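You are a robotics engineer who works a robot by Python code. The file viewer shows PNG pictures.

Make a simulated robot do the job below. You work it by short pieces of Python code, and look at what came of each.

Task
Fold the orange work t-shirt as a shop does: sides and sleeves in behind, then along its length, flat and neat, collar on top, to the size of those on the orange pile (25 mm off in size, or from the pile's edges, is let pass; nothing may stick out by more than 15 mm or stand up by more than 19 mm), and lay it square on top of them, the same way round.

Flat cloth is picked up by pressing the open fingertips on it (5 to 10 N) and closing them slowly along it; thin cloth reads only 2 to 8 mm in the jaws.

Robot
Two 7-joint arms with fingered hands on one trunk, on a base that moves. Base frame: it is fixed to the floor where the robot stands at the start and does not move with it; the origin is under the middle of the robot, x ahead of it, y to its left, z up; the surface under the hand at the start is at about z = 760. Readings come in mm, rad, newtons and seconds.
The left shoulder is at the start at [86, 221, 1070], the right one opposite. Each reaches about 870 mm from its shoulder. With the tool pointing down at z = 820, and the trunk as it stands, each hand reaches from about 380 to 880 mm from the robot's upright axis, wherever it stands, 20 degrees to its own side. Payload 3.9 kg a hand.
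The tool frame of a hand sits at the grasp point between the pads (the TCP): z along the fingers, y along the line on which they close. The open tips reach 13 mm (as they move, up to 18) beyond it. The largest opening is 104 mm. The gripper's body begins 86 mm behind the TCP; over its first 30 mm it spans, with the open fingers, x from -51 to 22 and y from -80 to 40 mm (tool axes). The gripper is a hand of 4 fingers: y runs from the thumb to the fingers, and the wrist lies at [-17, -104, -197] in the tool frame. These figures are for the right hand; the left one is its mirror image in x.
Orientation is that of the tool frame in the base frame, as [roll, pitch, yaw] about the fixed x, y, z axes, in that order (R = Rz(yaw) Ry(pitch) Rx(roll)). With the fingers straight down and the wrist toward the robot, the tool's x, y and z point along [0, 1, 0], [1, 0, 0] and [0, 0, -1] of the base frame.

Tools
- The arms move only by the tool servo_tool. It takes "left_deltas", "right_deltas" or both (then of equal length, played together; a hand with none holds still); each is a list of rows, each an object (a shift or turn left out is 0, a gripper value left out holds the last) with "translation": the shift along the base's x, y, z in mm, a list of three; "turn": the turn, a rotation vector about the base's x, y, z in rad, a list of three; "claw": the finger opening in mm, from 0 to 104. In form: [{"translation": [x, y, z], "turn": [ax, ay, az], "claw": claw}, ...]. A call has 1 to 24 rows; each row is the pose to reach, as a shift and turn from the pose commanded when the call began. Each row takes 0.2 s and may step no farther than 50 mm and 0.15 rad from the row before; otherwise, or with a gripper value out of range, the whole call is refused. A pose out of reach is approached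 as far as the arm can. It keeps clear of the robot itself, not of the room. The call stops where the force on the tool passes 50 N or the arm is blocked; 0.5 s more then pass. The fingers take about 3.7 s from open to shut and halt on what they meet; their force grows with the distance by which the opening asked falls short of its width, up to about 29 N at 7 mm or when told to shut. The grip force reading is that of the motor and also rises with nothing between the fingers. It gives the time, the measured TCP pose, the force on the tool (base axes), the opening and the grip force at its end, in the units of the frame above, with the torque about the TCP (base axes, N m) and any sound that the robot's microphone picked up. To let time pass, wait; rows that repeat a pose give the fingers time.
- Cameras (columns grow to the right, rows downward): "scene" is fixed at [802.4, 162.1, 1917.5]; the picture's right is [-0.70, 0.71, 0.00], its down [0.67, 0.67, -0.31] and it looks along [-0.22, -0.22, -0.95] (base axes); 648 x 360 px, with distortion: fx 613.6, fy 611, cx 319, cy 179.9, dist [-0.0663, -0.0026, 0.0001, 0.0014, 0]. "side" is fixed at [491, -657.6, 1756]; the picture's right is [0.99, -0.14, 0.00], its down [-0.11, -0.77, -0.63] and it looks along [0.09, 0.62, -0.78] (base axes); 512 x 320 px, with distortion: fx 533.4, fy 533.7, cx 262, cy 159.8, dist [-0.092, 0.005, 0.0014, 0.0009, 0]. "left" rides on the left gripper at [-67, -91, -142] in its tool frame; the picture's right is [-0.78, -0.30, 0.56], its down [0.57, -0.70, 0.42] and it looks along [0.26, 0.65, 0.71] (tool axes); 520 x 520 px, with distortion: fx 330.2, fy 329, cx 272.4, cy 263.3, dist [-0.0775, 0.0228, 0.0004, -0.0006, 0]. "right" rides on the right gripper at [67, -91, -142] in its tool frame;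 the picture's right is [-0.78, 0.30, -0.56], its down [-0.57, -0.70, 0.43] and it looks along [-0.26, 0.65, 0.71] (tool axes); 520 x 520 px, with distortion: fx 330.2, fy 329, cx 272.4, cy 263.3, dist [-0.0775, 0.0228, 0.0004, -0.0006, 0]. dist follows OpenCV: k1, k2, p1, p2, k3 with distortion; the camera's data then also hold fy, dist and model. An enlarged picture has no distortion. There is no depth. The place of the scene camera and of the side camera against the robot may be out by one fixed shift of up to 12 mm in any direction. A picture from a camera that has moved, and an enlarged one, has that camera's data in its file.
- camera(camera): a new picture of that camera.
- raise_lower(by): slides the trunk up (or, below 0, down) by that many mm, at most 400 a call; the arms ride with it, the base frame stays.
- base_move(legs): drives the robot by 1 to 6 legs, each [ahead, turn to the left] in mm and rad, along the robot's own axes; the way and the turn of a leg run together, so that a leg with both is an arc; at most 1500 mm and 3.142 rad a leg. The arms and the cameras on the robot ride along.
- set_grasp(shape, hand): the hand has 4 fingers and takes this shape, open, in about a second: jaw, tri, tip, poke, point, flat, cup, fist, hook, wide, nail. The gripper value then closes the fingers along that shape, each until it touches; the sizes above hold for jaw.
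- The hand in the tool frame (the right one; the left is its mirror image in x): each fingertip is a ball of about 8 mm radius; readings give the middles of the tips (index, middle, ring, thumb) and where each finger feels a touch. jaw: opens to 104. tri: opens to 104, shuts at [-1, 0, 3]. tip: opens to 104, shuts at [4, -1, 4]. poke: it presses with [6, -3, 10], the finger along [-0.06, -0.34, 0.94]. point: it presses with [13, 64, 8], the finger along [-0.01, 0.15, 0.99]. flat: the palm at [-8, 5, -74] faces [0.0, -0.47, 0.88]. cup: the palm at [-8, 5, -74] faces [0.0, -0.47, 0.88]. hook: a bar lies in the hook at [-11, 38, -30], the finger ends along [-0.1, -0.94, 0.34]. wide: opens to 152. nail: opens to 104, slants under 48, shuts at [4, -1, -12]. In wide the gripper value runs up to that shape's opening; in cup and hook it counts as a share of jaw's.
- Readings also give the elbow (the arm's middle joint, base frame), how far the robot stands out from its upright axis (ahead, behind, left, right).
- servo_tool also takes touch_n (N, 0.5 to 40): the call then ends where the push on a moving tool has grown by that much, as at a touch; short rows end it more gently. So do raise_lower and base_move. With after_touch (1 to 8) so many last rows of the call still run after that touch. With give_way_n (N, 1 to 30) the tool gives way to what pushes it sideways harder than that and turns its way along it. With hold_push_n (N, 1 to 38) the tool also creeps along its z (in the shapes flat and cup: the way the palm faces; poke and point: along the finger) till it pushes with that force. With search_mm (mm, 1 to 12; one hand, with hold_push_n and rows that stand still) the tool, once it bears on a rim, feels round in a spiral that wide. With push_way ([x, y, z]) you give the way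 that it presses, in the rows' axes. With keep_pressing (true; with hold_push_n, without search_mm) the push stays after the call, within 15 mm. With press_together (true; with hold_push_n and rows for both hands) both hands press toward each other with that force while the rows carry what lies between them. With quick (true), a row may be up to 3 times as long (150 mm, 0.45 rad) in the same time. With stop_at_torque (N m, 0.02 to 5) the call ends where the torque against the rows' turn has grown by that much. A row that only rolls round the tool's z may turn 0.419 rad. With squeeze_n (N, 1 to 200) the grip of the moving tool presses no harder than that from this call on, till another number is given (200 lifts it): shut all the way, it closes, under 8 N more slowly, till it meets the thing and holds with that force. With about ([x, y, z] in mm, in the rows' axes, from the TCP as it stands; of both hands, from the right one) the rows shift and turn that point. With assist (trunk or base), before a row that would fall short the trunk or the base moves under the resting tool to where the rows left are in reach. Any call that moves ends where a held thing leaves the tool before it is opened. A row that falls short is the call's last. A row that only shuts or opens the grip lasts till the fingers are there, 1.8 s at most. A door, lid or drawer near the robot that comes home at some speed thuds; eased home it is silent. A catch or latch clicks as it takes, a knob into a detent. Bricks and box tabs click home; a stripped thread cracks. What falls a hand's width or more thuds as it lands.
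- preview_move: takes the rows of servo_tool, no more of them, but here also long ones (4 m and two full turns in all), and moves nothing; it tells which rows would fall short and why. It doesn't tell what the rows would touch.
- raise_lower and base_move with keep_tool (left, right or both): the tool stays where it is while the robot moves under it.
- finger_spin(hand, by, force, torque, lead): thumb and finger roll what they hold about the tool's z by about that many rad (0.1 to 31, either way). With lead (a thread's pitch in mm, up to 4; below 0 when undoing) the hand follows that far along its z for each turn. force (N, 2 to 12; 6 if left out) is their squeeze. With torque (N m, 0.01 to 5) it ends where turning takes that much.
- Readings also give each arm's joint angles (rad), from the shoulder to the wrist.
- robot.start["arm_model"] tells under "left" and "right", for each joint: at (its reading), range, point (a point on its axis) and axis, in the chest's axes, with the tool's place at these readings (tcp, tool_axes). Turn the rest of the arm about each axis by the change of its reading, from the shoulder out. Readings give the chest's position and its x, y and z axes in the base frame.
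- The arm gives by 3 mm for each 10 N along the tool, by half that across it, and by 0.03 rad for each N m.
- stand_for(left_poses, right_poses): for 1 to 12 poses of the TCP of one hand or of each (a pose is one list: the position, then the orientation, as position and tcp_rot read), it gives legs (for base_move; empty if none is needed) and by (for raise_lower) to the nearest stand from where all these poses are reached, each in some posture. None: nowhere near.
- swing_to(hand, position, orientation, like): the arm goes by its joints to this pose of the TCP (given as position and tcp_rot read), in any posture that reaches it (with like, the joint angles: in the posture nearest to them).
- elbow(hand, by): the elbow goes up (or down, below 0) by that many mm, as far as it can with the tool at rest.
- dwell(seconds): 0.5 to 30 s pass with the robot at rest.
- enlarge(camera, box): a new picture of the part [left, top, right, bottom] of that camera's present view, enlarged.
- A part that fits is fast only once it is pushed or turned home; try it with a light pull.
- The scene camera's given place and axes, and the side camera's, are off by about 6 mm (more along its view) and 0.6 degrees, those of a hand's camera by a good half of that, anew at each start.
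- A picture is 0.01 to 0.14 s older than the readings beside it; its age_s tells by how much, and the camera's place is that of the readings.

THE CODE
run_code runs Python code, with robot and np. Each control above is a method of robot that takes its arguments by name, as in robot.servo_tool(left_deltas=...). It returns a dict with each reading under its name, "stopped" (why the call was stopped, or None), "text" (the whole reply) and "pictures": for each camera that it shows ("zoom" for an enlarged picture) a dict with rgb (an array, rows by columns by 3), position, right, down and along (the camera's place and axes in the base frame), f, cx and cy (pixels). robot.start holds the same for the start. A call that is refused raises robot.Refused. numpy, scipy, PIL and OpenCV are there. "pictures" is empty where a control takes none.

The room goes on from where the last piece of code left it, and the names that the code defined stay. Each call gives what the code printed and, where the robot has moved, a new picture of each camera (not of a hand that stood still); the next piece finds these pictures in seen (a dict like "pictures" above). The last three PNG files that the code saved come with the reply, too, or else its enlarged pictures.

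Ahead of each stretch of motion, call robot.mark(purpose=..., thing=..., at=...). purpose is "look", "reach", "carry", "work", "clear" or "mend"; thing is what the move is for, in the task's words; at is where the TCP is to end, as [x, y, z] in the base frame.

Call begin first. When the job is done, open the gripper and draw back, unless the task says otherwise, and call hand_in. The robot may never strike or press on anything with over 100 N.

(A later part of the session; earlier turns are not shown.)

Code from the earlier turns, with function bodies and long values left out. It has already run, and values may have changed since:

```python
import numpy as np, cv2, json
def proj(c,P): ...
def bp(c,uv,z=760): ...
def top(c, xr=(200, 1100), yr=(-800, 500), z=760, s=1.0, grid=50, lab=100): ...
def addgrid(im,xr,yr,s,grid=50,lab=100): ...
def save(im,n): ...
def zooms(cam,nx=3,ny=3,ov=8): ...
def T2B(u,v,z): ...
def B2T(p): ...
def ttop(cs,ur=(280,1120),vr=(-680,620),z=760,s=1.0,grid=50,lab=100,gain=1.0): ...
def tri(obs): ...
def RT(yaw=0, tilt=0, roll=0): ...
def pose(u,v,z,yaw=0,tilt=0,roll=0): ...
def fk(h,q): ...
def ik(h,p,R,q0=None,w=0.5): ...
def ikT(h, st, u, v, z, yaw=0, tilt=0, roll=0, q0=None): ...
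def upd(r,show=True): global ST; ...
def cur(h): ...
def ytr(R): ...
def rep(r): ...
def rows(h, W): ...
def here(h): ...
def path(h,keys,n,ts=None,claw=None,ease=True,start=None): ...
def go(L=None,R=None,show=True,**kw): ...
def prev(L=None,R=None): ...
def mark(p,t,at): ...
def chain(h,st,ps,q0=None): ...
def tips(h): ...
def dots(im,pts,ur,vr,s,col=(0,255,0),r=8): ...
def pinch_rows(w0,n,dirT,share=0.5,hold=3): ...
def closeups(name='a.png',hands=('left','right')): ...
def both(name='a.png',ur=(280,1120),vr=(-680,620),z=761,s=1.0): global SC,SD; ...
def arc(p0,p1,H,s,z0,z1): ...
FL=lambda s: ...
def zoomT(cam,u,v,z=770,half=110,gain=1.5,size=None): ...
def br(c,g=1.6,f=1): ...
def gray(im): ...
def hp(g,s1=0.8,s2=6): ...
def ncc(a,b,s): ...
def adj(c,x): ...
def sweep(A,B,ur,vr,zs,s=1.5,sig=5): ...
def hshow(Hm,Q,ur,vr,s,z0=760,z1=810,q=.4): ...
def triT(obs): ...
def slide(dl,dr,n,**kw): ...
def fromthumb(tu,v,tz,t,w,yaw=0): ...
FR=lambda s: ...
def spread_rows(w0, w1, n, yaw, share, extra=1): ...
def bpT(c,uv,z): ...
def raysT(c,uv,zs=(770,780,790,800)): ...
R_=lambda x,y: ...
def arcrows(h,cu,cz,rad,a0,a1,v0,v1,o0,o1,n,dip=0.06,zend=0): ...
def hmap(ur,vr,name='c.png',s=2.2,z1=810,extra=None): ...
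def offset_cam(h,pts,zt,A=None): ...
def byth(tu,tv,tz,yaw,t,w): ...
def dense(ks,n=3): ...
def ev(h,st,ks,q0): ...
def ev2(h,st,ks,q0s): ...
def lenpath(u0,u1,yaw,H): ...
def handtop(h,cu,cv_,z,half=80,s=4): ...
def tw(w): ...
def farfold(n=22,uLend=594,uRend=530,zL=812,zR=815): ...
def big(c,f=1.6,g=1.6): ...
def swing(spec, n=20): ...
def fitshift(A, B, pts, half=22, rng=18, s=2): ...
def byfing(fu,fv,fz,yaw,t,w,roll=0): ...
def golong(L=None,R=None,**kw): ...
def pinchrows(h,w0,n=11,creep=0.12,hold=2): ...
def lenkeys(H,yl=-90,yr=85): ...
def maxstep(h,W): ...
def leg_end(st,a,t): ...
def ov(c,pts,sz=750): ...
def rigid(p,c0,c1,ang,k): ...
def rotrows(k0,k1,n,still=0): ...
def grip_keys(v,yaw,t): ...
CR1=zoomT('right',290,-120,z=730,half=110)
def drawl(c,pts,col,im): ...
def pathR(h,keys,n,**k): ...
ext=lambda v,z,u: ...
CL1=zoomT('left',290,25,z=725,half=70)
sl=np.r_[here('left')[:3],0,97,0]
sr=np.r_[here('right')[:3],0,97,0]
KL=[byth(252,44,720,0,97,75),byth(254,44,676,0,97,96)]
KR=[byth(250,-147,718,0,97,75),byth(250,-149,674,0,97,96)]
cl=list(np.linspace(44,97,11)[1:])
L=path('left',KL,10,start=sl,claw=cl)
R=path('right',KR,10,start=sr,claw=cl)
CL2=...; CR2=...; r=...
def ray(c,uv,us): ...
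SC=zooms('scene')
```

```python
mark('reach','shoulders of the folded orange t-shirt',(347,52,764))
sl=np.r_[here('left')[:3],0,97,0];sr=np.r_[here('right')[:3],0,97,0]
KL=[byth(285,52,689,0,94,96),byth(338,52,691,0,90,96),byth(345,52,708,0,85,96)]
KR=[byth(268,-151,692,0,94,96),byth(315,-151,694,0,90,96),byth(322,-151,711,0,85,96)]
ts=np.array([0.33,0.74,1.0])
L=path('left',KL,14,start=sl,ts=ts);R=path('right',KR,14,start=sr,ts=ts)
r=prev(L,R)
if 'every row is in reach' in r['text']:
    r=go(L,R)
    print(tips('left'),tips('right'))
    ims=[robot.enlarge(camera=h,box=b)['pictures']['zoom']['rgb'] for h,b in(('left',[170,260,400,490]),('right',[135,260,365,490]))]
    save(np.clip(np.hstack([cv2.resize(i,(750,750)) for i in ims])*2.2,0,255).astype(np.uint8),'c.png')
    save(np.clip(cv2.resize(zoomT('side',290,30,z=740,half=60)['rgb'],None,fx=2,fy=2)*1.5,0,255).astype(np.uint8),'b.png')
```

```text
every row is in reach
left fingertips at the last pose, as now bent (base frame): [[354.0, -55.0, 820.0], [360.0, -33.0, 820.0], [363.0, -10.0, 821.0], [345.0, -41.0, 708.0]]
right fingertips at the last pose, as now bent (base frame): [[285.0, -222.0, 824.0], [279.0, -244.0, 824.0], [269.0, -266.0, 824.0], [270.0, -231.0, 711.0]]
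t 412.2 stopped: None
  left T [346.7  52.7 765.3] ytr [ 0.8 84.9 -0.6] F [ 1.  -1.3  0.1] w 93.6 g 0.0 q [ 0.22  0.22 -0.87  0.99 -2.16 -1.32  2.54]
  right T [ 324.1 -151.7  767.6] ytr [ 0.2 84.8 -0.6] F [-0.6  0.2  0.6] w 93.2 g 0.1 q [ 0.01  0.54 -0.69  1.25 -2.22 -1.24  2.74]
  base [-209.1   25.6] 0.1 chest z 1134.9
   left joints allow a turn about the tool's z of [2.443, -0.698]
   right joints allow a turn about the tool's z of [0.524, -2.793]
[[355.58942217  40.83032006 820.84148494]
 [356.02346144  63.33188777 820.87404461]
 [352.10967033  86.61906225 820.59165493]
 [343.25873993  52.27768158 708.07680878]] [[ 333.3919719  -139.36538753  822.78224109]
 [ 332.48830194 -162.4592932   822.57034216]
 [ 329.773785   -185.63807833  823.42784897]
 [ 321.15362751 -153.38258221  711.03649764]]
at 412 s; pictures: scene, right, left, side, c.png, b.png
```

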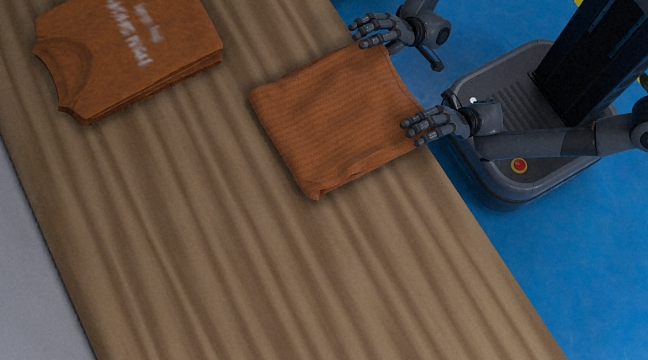

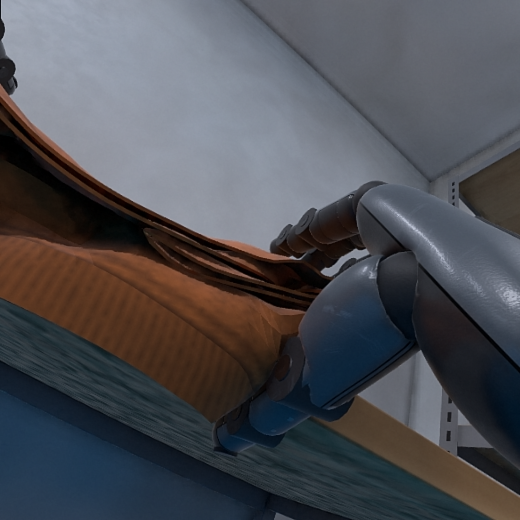

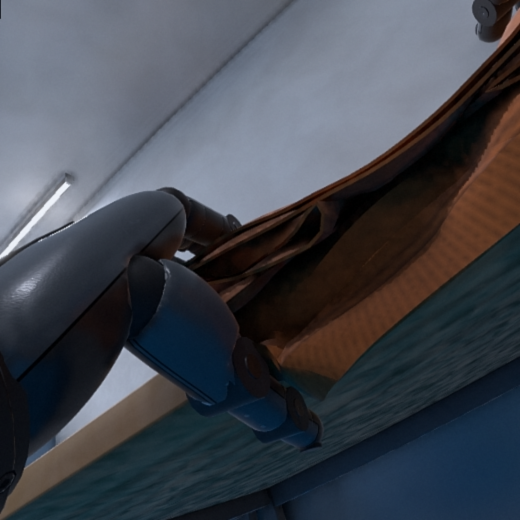

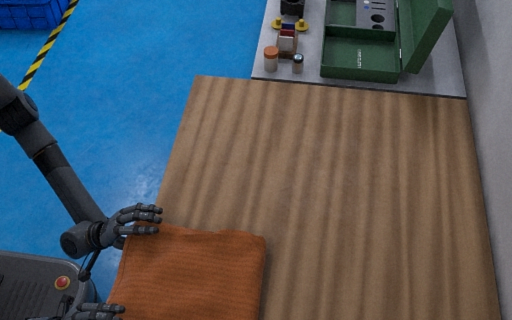

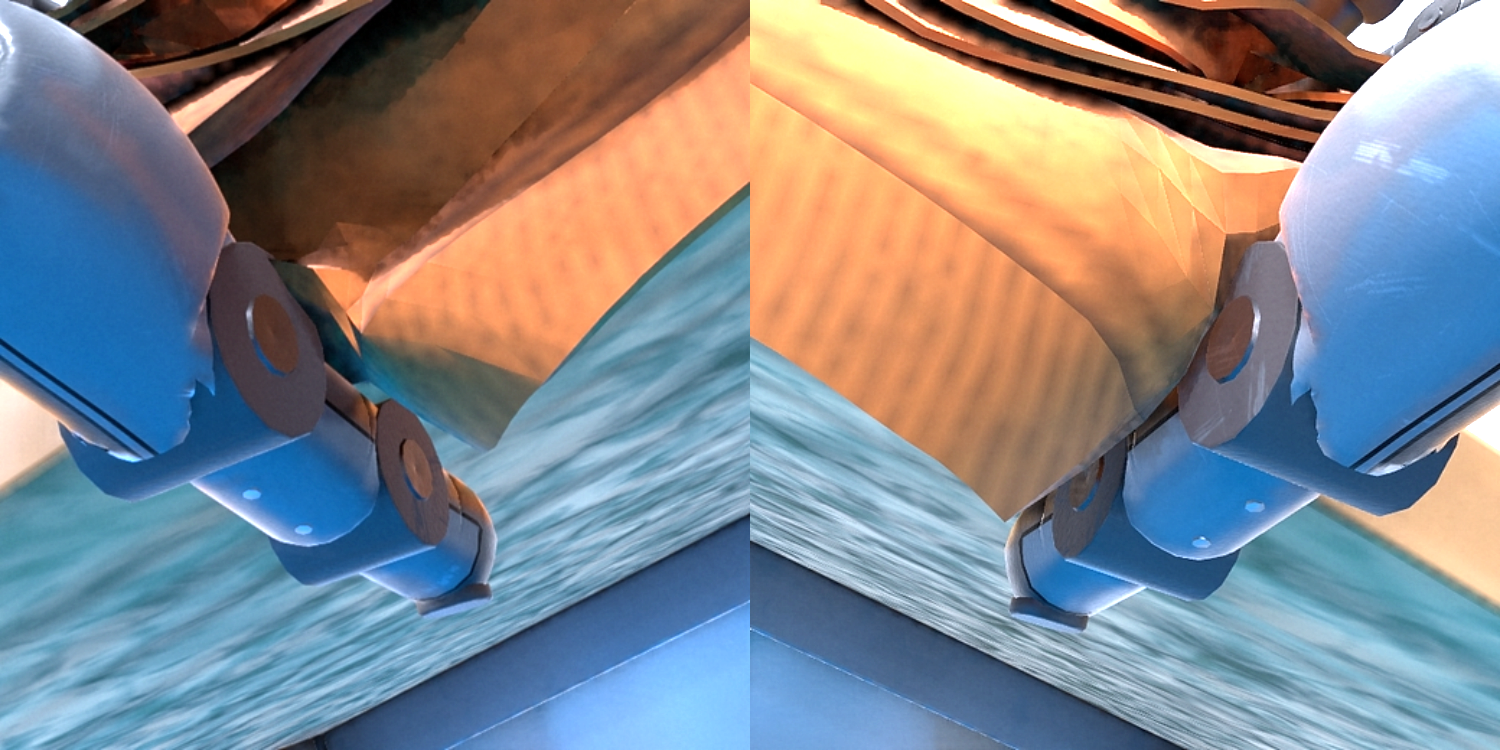

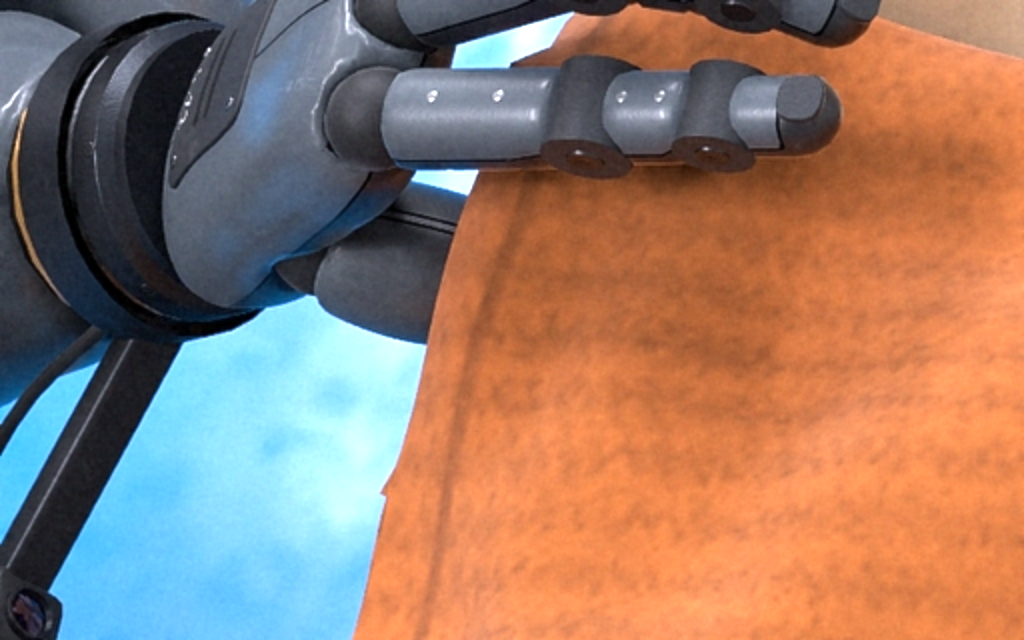

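```python
mark('reach','shoulders of the folded orange t-shirt',(296,52,792))
sl=np.r_[here('left')[:3],0,85,0];sr=np.r_[here('right')[:3],0,85,0]
KL=[byth(334,52,715,0,85,96),byth(314,52,719,0,86,96),byth(299,52,729,0,87,96),byth(294,52,747,0,88,86)]
KR=[byth(312,-151,715,0,85,96),byth(297,-151,720,0,86,96),byth(288,-151,731,0,87,96),byth(288,-151,745,0,88,86)]
ts=np.array([0.2,0.48,0.74,1.0])
cl=[96]*9+[93,90,87,84]
L=path('left',KL,13,start=sl,ts=ts,claw=cl);R=path('right',KR,13,start=sr,ts=ts,claw=cl)
r=go(L,R)
print(tips('left'),tips('right'))
ims=[robot.enlarge(camera=h,box=b)['pictures']['zoom']['rgb'] for h,b in(('left',[170,240,400,470]),('right',[135,240,365,470]))]
save(np.clip(np.hstack([cv2.resize(i,(750,750)) for i in ims])*2.2,0,255).astype(np.uint8),'c.png')
save(np.clip(cv2.resize(zoomT('side',275,30,z=760,half=60)['rgb'],None,fx=2,fy=2)*1.5,0,255).astype(np.uint8),'b.png')
SC=zooms('scene');save(ttop(SC,(180,450),(-260,150),765,2.4,grid=20,gain=1.5),'a.png')
```

```text
t 415.4 stopped: None
  left T [292.7  51.1 798.6] ytr [ 5.8 87.8 -6. ] F [ 1.4 -1.4 -0.1] w 83.2 g 0.1 q [ 0.11  0.32 -0.92  1.25 -2.17 -1.35  2.43]
  right T [ 287.4 -150.7  797.7] ytr [ 0.1 88.1  0. ] F [-0.3 -0.1  0.9] w 88.9 g 0.0 q [-0.09  0.6  -0.68  1.42 -2.24 -1.27  2.7 ]
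  base [-209.1   25.6] 0.1 chest z 1135.0
   left joints allow a turn about the tool's z of [2.269, -0.873]
   right joints allow a turn about the tool's z of [0.524, -2.793]
[[299.49908675  39.5011403  844.71825617]
 [298.1581628   62.21398607 846.58334596]
 [295.27570898  85.61765376 844.70191059]
 [295.29506768  51.466532   757.06812425]] [[ 294.96818413 -139.80719699  843.57208489]
 [ 293.4224083  -161.70912909  847.42642623]
 [ 290.26250804 -184.61306194  847.83249311]
 [ 288.6573427  -151.31502526  746.52857316]]
at 417 s; pictures: scene, right, left, side, c.png, b.png, a.png
```

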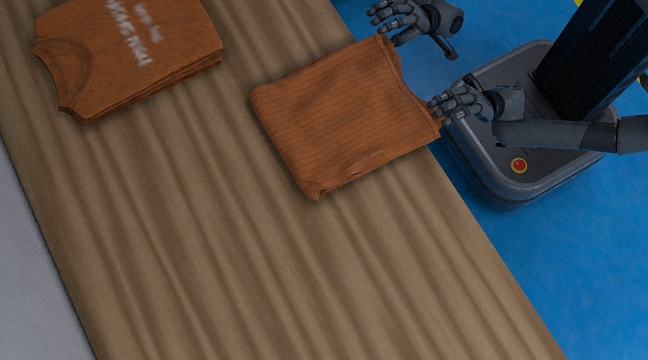

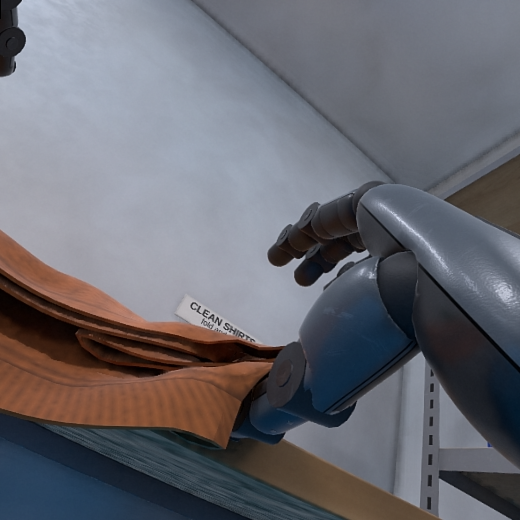

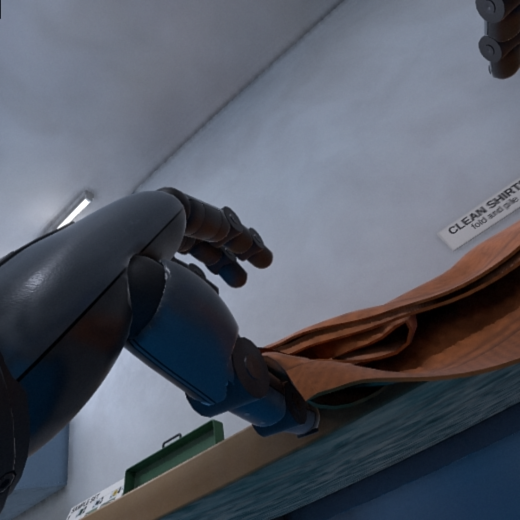

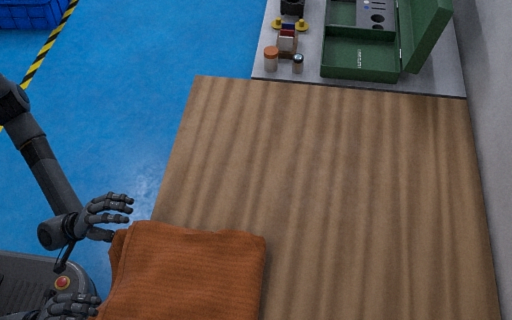

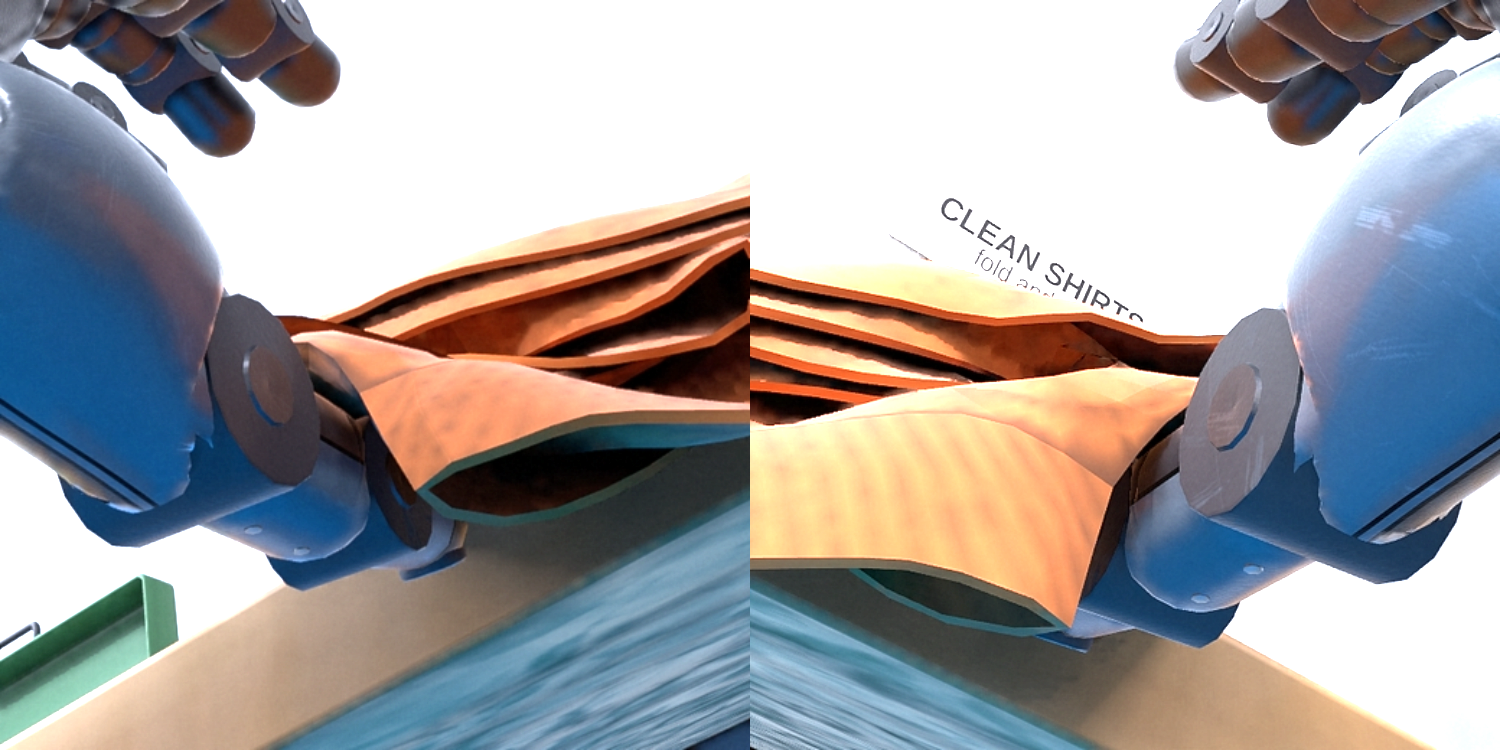

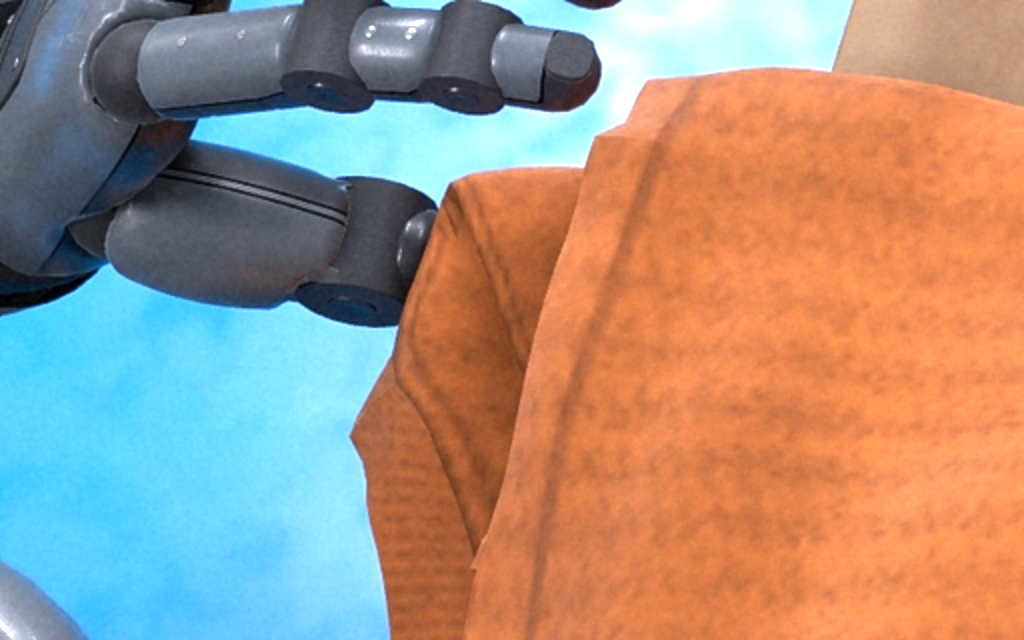

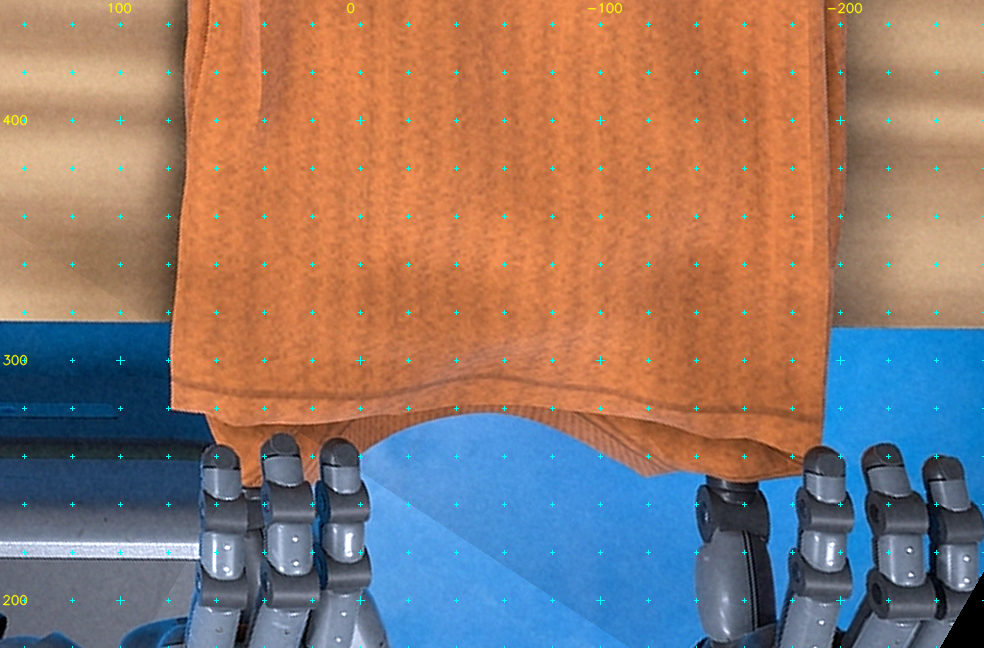

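```python
mark('reach','shoulders and hem of the folded orange t-shirt',(303,52,782))
n=19;L=[];R=[]
for i in range(1,n+1):
    k=i/n;w=84*(1-k);e=min(1,k/0.75);e=e*e*(3-2*e)
    a=list(byth(295+10*e,52,749+19*e,0,88,max(w,10)));a[6]=w;L.append(a)
    b=list(byth(288.5+10.5*e,-151,745+17*e,0,88,max(w,10)));b[6]=w;R.append(b)
L+=[L[-1]]*2;R+=[R[-1]]*2
r=go(L,R)
print(tips('left'),tips('right'))
ims=[robot.enlarge(camera=h,box=b)['pictures']['zoom']['rgb'] for h,b in(('left',[170,220,400,450]),('right',[135,220,365,450]))]
save(np.clip(np.hstack([cv2.resize(i,(750,750)) for i in ims])*2.2,0,255).astype(np.uint8),'c.png')
save(np.clip(cv2.resize(zoomT('side',285,30,z=775,half=60)['rgb'],None,fx=2,fy=2)*1.5,0,255).astype(np.uint8),'b.png')
SC=zooms('scene');save(ttop(SC,(180,450),(-260,150),780,2.4,grid=20,gain=1.5),'a.png')
```

```text
t 421.6 stopped: None
  left T [303.   51.9 781.9] ytr [-6.6 88.1  6.9] F [ 0.9 -1.3  0.4] w 3.2 g 29.4 q [ 0.14  0.28 -0.92  1.14 -2.18 -1.38  2.47]
  right T [ 295.8 -150.7  776.6] ytr [-1.5 88.1  1.7] F [-0.4 -0.1  1.2] w 4.0 g 29.0 q [-0.04  0.56 -0.69  1.3  -2.26 -1.31  2.75]
  base [-209.1   25.6] 0.1 chest z 1135.0
   left_mean force [0.52, -1.55, 0.23]
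   right_mean force [-0.3, 0.06, 1.09]
   left joints allow a turn about the tool's z of [2.443, -0.698]
   right joints allow a turn about the tool's z of [0.524, -2.618]
[[307.77384238  43.69542076 790.41626701]
 [307.56247567  63.69521416 790.29969837]
 [302.89635702  81.99107714 785.32187409]
 [305.50465729  50.55971747 771.4072631 ]] [[ 299.83432419 -142.3714156   786.08017281]
 [ 300.65556145 -161.47062199  787.83684148]
 [ 297.97507721 -181.17208476  780.50421788]
 [ 297.4500227  -150.26084579  767.74217952]]
at 422 s; pictures: scene, right, left, side, c.png, b.png, a.png
```

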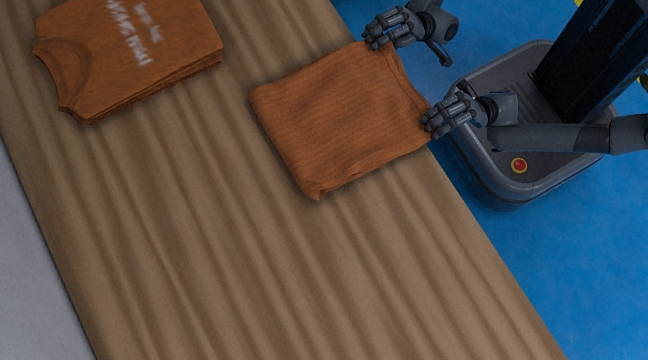

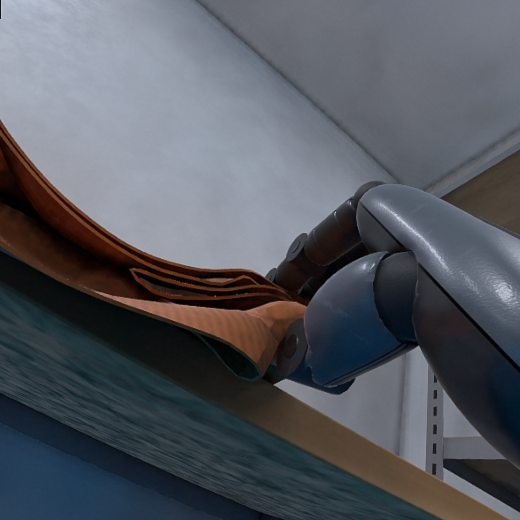

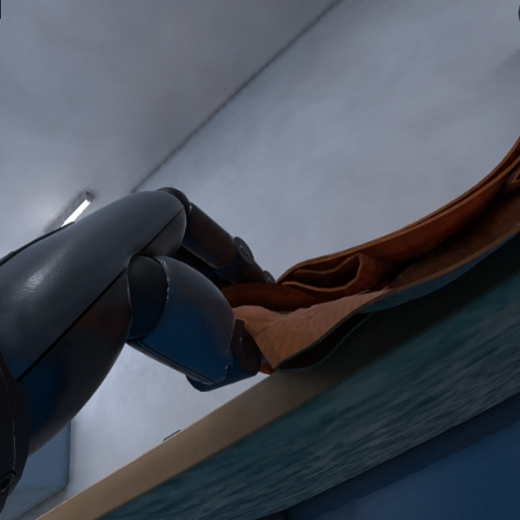

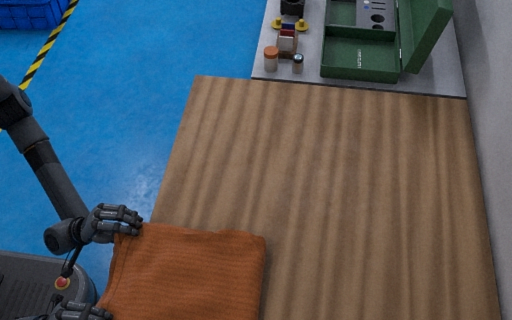

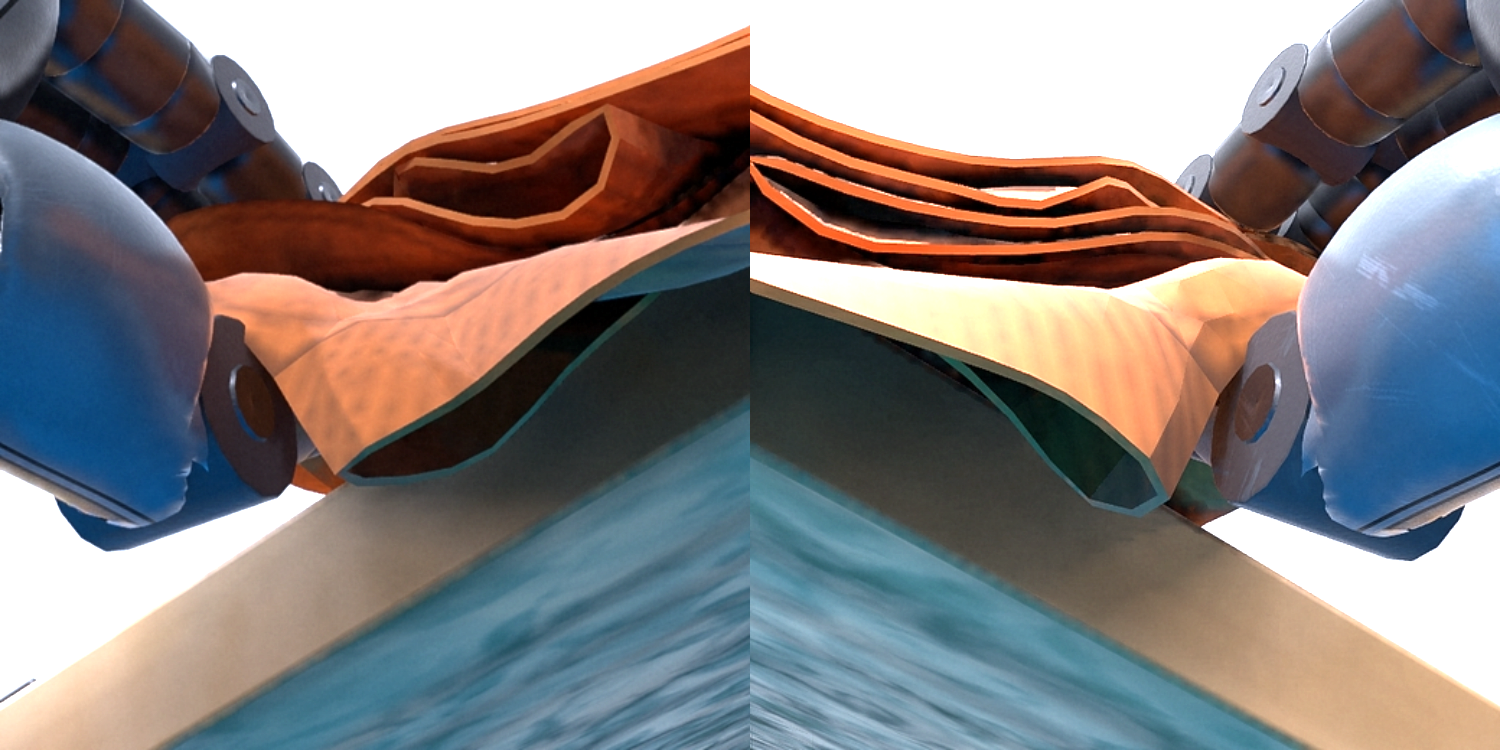

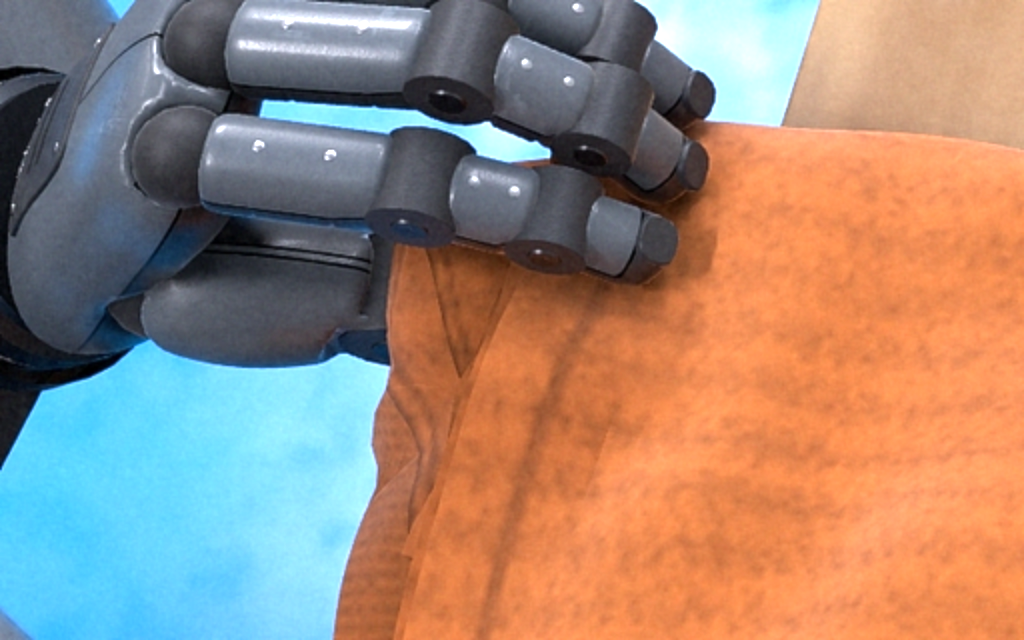

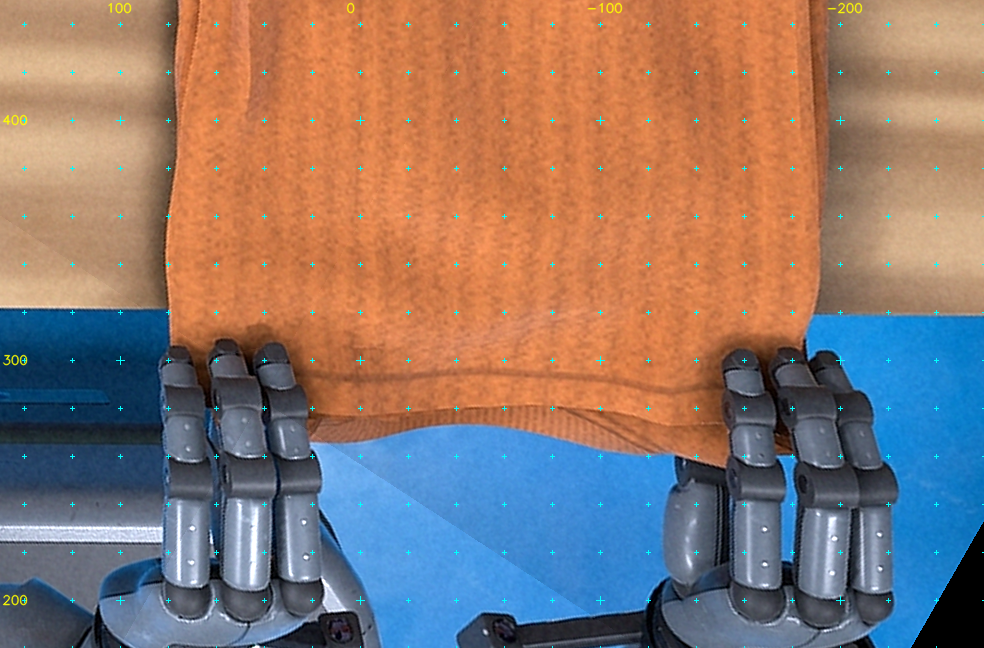

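```python
PZ=[zoomT('scene',u,v,z=790,half=110) for u in(620,750,880) for v in(-360,-520)]
save(ttop(PZ,(520,980),(-660,-260),790,2.2,grid=20,lab=100,gain=1.6),'a.png')
def laykeys(v,dz=0):
    return [(540,v,1075+dz,0,8,0),(640,v,1040+dz,0,-8,0),(740,v,975+dz,0,-22,0),(810,v,890+dz,0,-34,0),(853,v,820+dz,0,-40,0),(915,v,830+dz,0,-40,0),(915,v,900+dz,0,-25,0)]
seed={'left':np.array([0.9,0.9,-1.2,1.9,-0.3,-1.2,1.5]),'right':np.array([0.9,0.9,-1.2,1.9,-0.3,-1.2,1.5])}
for st in((200,-446,0),(250,-446,0),(200,-350,-10),(250,-330,-10),(250,-280,-15),(250,-280,-25),(220,-250,-25)):
  for cz in(1300,1220):
    out=[]
    for h,v in(('left',-340),('right',-543)):
        o=chain(h,st+(cz,),dense(laykeys(v),3),seed[h])
        out.append((round(float(max(x[0] for x in o)),1),[round(float(x[1]),2) for x in o[::3]],np.round(o[12][3][3]).tolist()))
    print(st,cz,out)
```

```text
(200, -446, 0) 1300 [(82.6, [0.05, 0.05, 0.11, 0.25, 0.33, 0.33, 0.33], [550.0, -268.0, 1193.0]), (84.0, [0.05, 0.05, 0.1, 0.25, 0.33, 0.33, 0.33], [550.0, -620.0, 1193.0])]
(200, -446, 0) 1220 [(57.1, [0.05, 0.05, 0.05, 0.2, 0.33, 0.33, 0.73], [563.0, -270.0, 1145.0]), (58.5, [0.05, 0.05, 0.05, 0.2, 0.33, 0.33, 0.7], [562.0, -618.0, 1146.0])]
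(250, -446, 0) 1300 [(70.6, [0.05, 0.05, 0.07, 0.18, 0.31, 0.33, 0.95], [572.0, -291.0, 1150.0]), (64.1, [0.05, 0.05, 0.07, 0.18, 0.31, 0.33, 0.93], [574.0, -597.0, 1156.0])]
(250, -446, 0) 1220 [(81.7, [0.05, 0.05, 0.05, 0.11, 0.24, 0.33, 0.81], [553.0, -302.0, 1050.0]), (74.5, [0.05, 0.05, 0.05, 0.11, 0.23, 0.33, 0.81], [554.0, -588.0, 1052.0])]
(200, -350, -10) 1300 [(64.3, [0.05, 0.05, 0.1, 0.24, 0.33, 0.33, 0.7], [578.0, -226.0, 1190.0]), (112.8, [0.05, 0.05, 0.13, 0.28, 0.33, 0.33, 0.33], [516.0, -572.0, 1196.0])]
(200, -350, -10) 1220 [(38.5, [0.05, 0.05, 0.05, 0.17, 0.35, 0.33, 0.82], [566.0, -251.0, 1105.0]), (87.5, [0.05, 0.05, 0.05, 0.24, 0.33, 0.33, 0.33], [528.0, -572.0, 1150.0])]
(250, -330, -10) 1300 [(26.6, [0.05, 0.05, 0.06, 0.17, 0.29, 0.33, 0.94], [577.0, -229.0, 1127.0]), (110.7, [0.05, 0.05, 0.11, 0.23, 0.33, 0.33, 0.69], [563.0, -561.0, 1190.0])]
(250, -330, -10) 1220 [(35.8, [0.05, 0.05, 0.05, 0.09, 0.22, 0.32, 0.59], [562.0, -240.0, 1038.0]), (124.8, [0.05, 0.05, 0.05, 0.15, 0.31, 0.33, 0.85], [560.0, -533.0, 1107.0])]
(250, -280, -15) 1300 [(24.3, [0.05, 0.06, 0.11, 0.23, 0.33, 0.33, 0.92], [585.0, -199.0, 1122.0]), (104.4, [0.05, 0.06, 0.14, 0.26, 0.33, 0.33, 0.33], [544.0, -534.0, 1193.0])]
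(250, -280, -15) 1220 [(38.1, [0.05, 0.05, 0.05, 0.09, 0.23, 0.28, 0.37], [569.0, -215.0, 1037.0]), (124.5, [0.05, 0.05, 0.05, 0.19, 0.33, 0.33, 0.66], [556.0, -535.0, 1146.0])]
(250, -280, -25) 1300 [(0.0, [0.05, 0.08, 0.09, 0.21, 0.38, 0.37, 0.42], [573.0, -210.0, 1078.0]), (124.3, [0.05, 0.05, 0.09, 0.19, 0.33, 0.33, 0.33], [504.0, -533.0, 1198.0])]
(250, -280, -25) 1220 [(38.9, [0.05, 0.05, 0.05, 0.05, 0.21, 0.33, 0.26], [563.0, -244.0, 1008.0]), (99.1, [0.05, 0.05, 0.05, 0.17, 0.33, 0.33, 0.33], [517.0, -534.0, 1151.0])]
(220, -250, -25) 1300 [(24.6, [0.05, 0.06, 0.11, 0.26, 0.44, 0.33, 0.92], [586.0, -198.0, 1123.0]), (154.6, [0.05, 0.06, 0.14, 0.33, 0.33, 0.33, 0.33], [475.0, -514.0, 1200.0])]
(220, -250, -25) 1220 [(37.5, [0.05, 0.05, 0.05, 0.1, 0.31, 0.29, 0.4], [569.0, -219.0, 1040.0]), (129.4, [0.05, 0.05, 0.12, 0.29, 0.33, 0.33, 0.33], [486.0, -515.0, 1153.0])]
at 422 s; pictures: a.png
```

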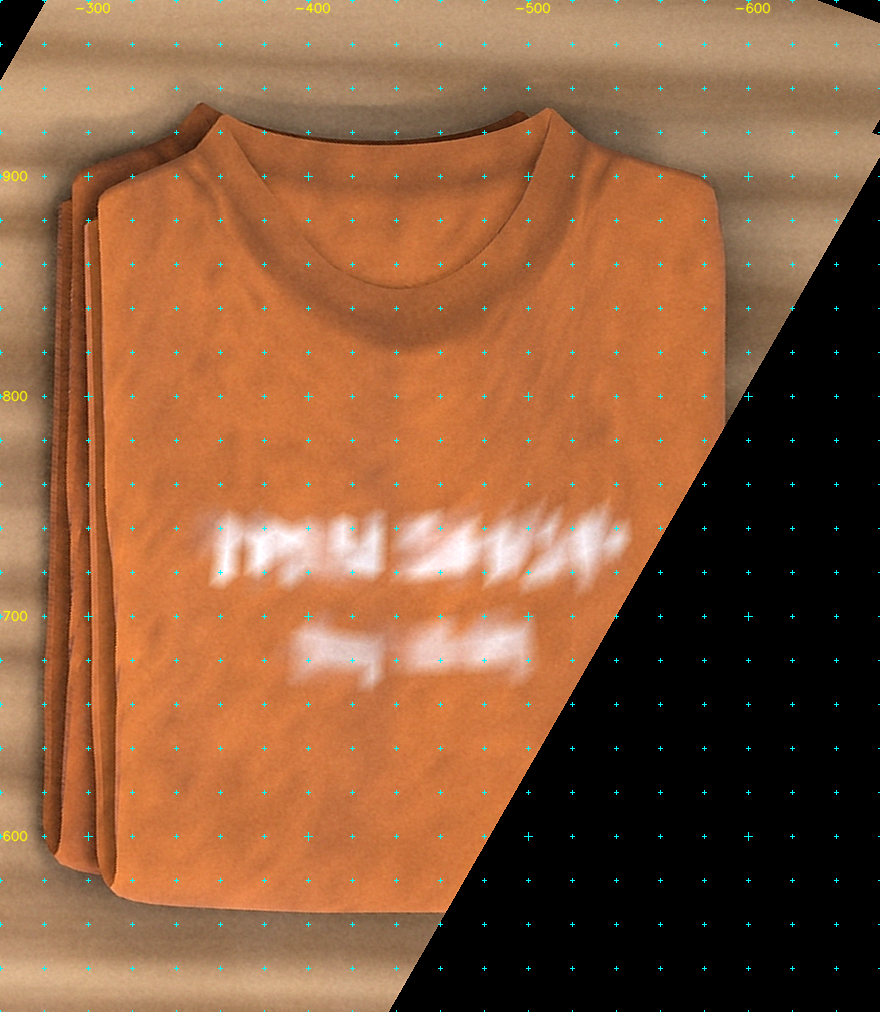

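```python
cr=robot.camera(camera='right')['pictures']['right']
z1=robot.enlarge(camera='right',box=[260,260,520,520])['pictures']['zoom']
def ov2(c,lines,k=1.5,g=2.0):
    im=np.clip(cv2.resize(c['rgb'],None,fx=k,fy=k)*g,0,255).astype(np.uint8).copy()
    for pts,col in lines:
        P=[proj(c,T2B(*p))*k for p in pts if (T2B(*p)-c['position'])@c['along']>50]
        if len(P)>1: cv2.polylines(im,[np.array(P).round().astype(np.int32)],False,col,1,cv2.LINE_AA)
    return im
vert=lambda u,v:[(u,v,z) for z in np.linspace(0,1900,40)]
lines=[([(u,-650,757) for u in np.linspace(312,1068,20)],(0,255,255)),([(312,v,757) for v in np.linspace(-650,-150,20)],(0,255,255)),(vert(1050,-700),(255,0,255)),(vert(535,-600),(0,255,0))]
save(np.hstack([ov2(z1,lines),ov2(CR1,[],1.5,1.5)]),'a.png')
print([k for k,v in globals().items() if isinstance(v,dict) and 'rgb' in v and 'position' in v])
```

```text
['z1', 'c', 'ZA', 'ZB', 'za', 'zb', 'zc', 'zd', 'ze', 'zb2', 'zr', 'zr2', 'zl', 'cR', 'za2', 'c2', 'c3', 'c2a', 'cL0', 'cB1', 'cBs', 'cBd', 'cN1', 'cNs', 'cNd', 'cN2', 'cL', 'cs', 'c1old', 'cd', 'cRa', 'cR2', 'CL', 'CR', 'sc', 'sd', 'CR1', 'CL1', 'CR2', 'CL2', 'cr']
at 422 s; pictures: a.png
```

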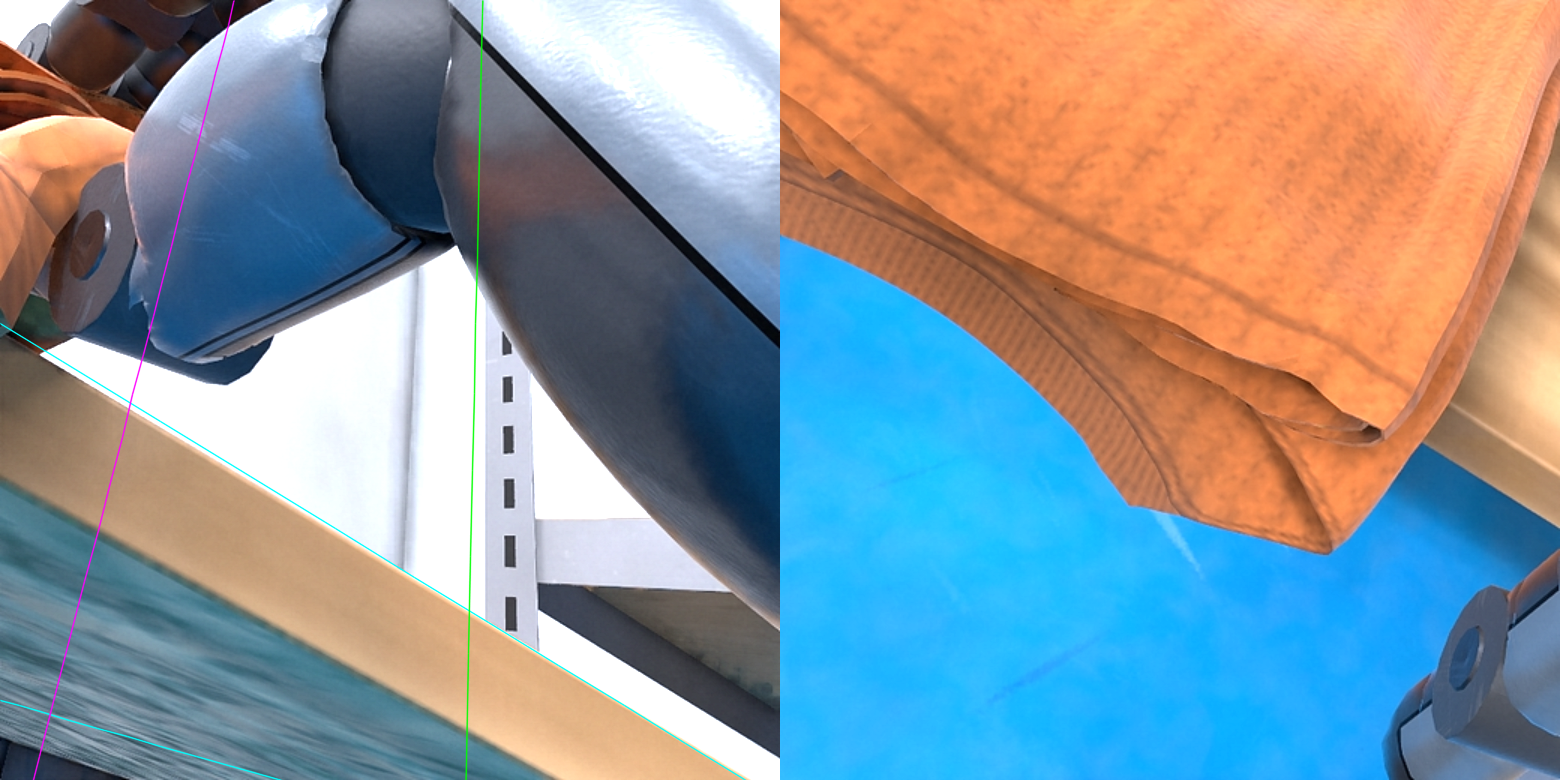

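```python
CAM={h:robot.camera(camera=h)['pictures'][h] for h in('left','right')}
def camat(h,u,v,z,yaw,tilt,roll):
    p,R=cur(h);c=CAM[h];R2=RT(yaw,tilt,roll);M=R2@R.T;d=dict(c)
    d['position']=T2B(u,v,z)+M@(np.array(c['position'])-p)
    for k in('right','down','along'):d[k]=M@np.array(c[k])
    return d
cA=camat('left',508.4,-196.8,810.4,-90,8.9,-0.1);cB=camat('left',496.7,60.5,874.9,-89.9,0,0.1);cC=camat('right',220.1,-165.7,885.9,0,12,0.1)
cD=camat('right',201.1,-152,734.8,0,82,0);cE=camat('left',200.6,47.7,734.4,-1,81.9,0.8)
print('table corner',bpT(cA,(320,50),762),bpT(cB,(263,18),762),bpT(cC,(500,490),757))
print('rack foot',bpT(cB,(505,100),0))
def rayv(c,uv,vs):
    p0=B2T(c['position']);p1=bpT(c,uv,p0[2]-100) 
    if (T2B(*p1)-c['position'])@c['along']<0: p1=bpT(c,uv,p0[2]+100)
    dd=np.array(p1)-p0
    return [np.round(p0+dd*(v-p0[1])/dd[1]).tolist() for v in vs]
for nm,c,uv in(('back post A',cA,(190,145)),('back post D',cD,(408,400)),('leg top D',cD,(258,462)),('leg top2 D',cD,(390,500)),('bar C1',cC,(250,458)),('bar C2',cC,(350,415)),('box C',cC,(275,445))):
    print(nm,rayv(c,uv,(-550,-600,-700,-900,-1100,-1300)))
print('leg top E',rayv(cE,(285,460),(450,500,550)),rayv(cE,(150,500),(450,500,550)))
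```

```text
Traceback (most recent call last):
  File "code210", line 9, in <module>
    print('table corner',bpT(cA,(320,50),762),bpT(cB,(263,18),762),bpT(cC,(500,490),757))
                         ~~~^^^^^^^^^^^^^^^^^
  File "code40", line 2, in bpT
    def bpT(c,uv,z): return np.round(B2T(bp(c,uv,z))[0],1)
                                         ~~^^^^^^^^
  File "code2", line 22, in bp
    r=ray(c,uv); t=(z-c['position'][2])/r[:,2]
TypeError: ray() missing 1 required positional argument: 'us'
at 422 s; pictures: none, as the robot has not moved
```

```python
print({k:(v if k!='rgb' else 0) for k,v in CAM['left'].items()})
def ray(c,uv):
    uv=np.atleast_2d(np.array(uv,float));K=np.array([[c['f'],0,c['cx']],[0,c.get('fy',c['f']),c['cy']],[0,0,1.]])
    d=np.array(c.get('dist') if c.get('dist') is not None else [0,0,0,0,0],float)
    x=cv2.undistortPoints(uv.reshape(-1,1,2),K,d).reshape(-1,2)
    r=x[:,:1]*np.array(c['right'])+x[:,1:]*np.array(c['down'])+np.array(c['along'])
    return r/np.linalg.norm(r,axis=1,keepdims=True)
print(proj(cA,bp(cA,(320,50),762)[0]),proj(CR2,bp(CR2,(100,400),700)[0]))
print('table corner',bpT(cA,(320,50),762),bpT(cB,(263,18),762),bpT(cC,(500,490),757))
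print('rack foot',bpT(cB,(505,100),0))
def rayv(c,uv,vs):
    p0=B2T(c['position']);dd=B2T(c['position']+ray(c,uv)[0])-p0
    return [np.round(p0+dd*(v-p0[1])/dd[1]).tolist() for v in vs]
for nm,c,uv in(('back post A',cA,(190,145)),('back post D',cD,(408,400)),('leg top D',cD,(258,462)),('leg top2 D',cD,(390,500)),('bar C1',cC,(250,458)),('bar C2',cC,(350,415)),('box C',cC,(275,445))):
    print(nm,rayv(c,uv,(-550,-600,-700,-900,-1100,-1300)))
print('leg top E',rayv(cE,(285,460),(450,500,550)),rayv(cE,(150,500),(450,500,550)))
```

```text
{'position': array([148.4, -56.9, 695.8]), 'right': array([ 0.3282, -0.8897, -0.3172]), 'down': array([ 0.5348,  0.4519, -0.714 ]), 'along': array([0.7786, 0.0647, 0.6242]), 'f': 330.2, 'cx': 272.4, 'cy': 263.3, 'fy': 329.0, 'dist': array([-0.0775,  0.0228,  0.0004, -0.0006,  0.    ]), 'model': 'radial', 'age_s': 0.016, 'rgb': 0}
[319.99623915  49.99111126] [ 99.96187168 400.08750674]
table corner [ 321.6 -670.6  762. ] [ 324.2 -677.9  762. ] [ 324.3 -685.9  757. ]
rack foot [-248.8 -741.2    0. ]
back post A [[556.0, -550.0, 819.0], [568.0, -600.0, 806.0], [592.0, -700.0, 780.0], [642.0, -900.0, 730.0], [691.0, -1100.0, 679.0], [740.0, -1300.0, 628.0]]
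back post D [[448.0, -550.0, 875.0], [491.0, -600.0, 898.0], [577.0, -700.0, 943.0], [749.0, -900.0, 1034.0], [922.0, -1100.0, 1124.0], [1094.0, -1300.0, 1215.0]]
leg top D [[858.0, -550.0, 711.0], [945.0, -600.0, 716.0], [1119.0, -700.0, 726.0], [1468.0, -900.0, 746.0], [1816.0, -1100.0, 767.0], [2165.0, -1300.0, 787.0]]
leg top2 D [[449.0, -550.0, 719.0], [492.0, -600.0, 725.0], [578.0, -700.0, 736.0], [751.0, -900.0, 760.0], [923.0, -1100.0, 783.0], [1096.0, -1300.0, 806.0]]
bar C1 [[432.0, -550.0, 239.0], [468.0, -600.0, 154.0], [542.0, -700.0, -16.0], [688.0, -900.0, -356.0], [835.0, -1100.0, -696.0], [981.0, -1300.0, -1036.0]]
bar C2 [[443.0, -550.0, 578.0], [481.0, -600.0, 530.0], [556.0, -700.0, 435.0], [708.0, -900.0, 245.0], [859.0, -1100.0, 55.0], [1010.0, -1300.0, -135.0]]
box C [[441.0, -550.0, 339.0], [479.0, -600.0, 265.0], [554.0, -700.0, 118.0], [705.0, -900.0, -178.0], [856.0, -1100.0, -473.0], [1007.0, -1300.0, -769.0]]
leg top E [[864.0, 450.0, 716.0], [951.0, 500.0, 721.0], [1039.0, 550.0, 726.0]] [[446.0, 450.0, 720.0], [488.0, 500.0, 726.0], [531.0, 550.0, 732.0]]
at 422 s; pictures: none, as the robot has not moved
```

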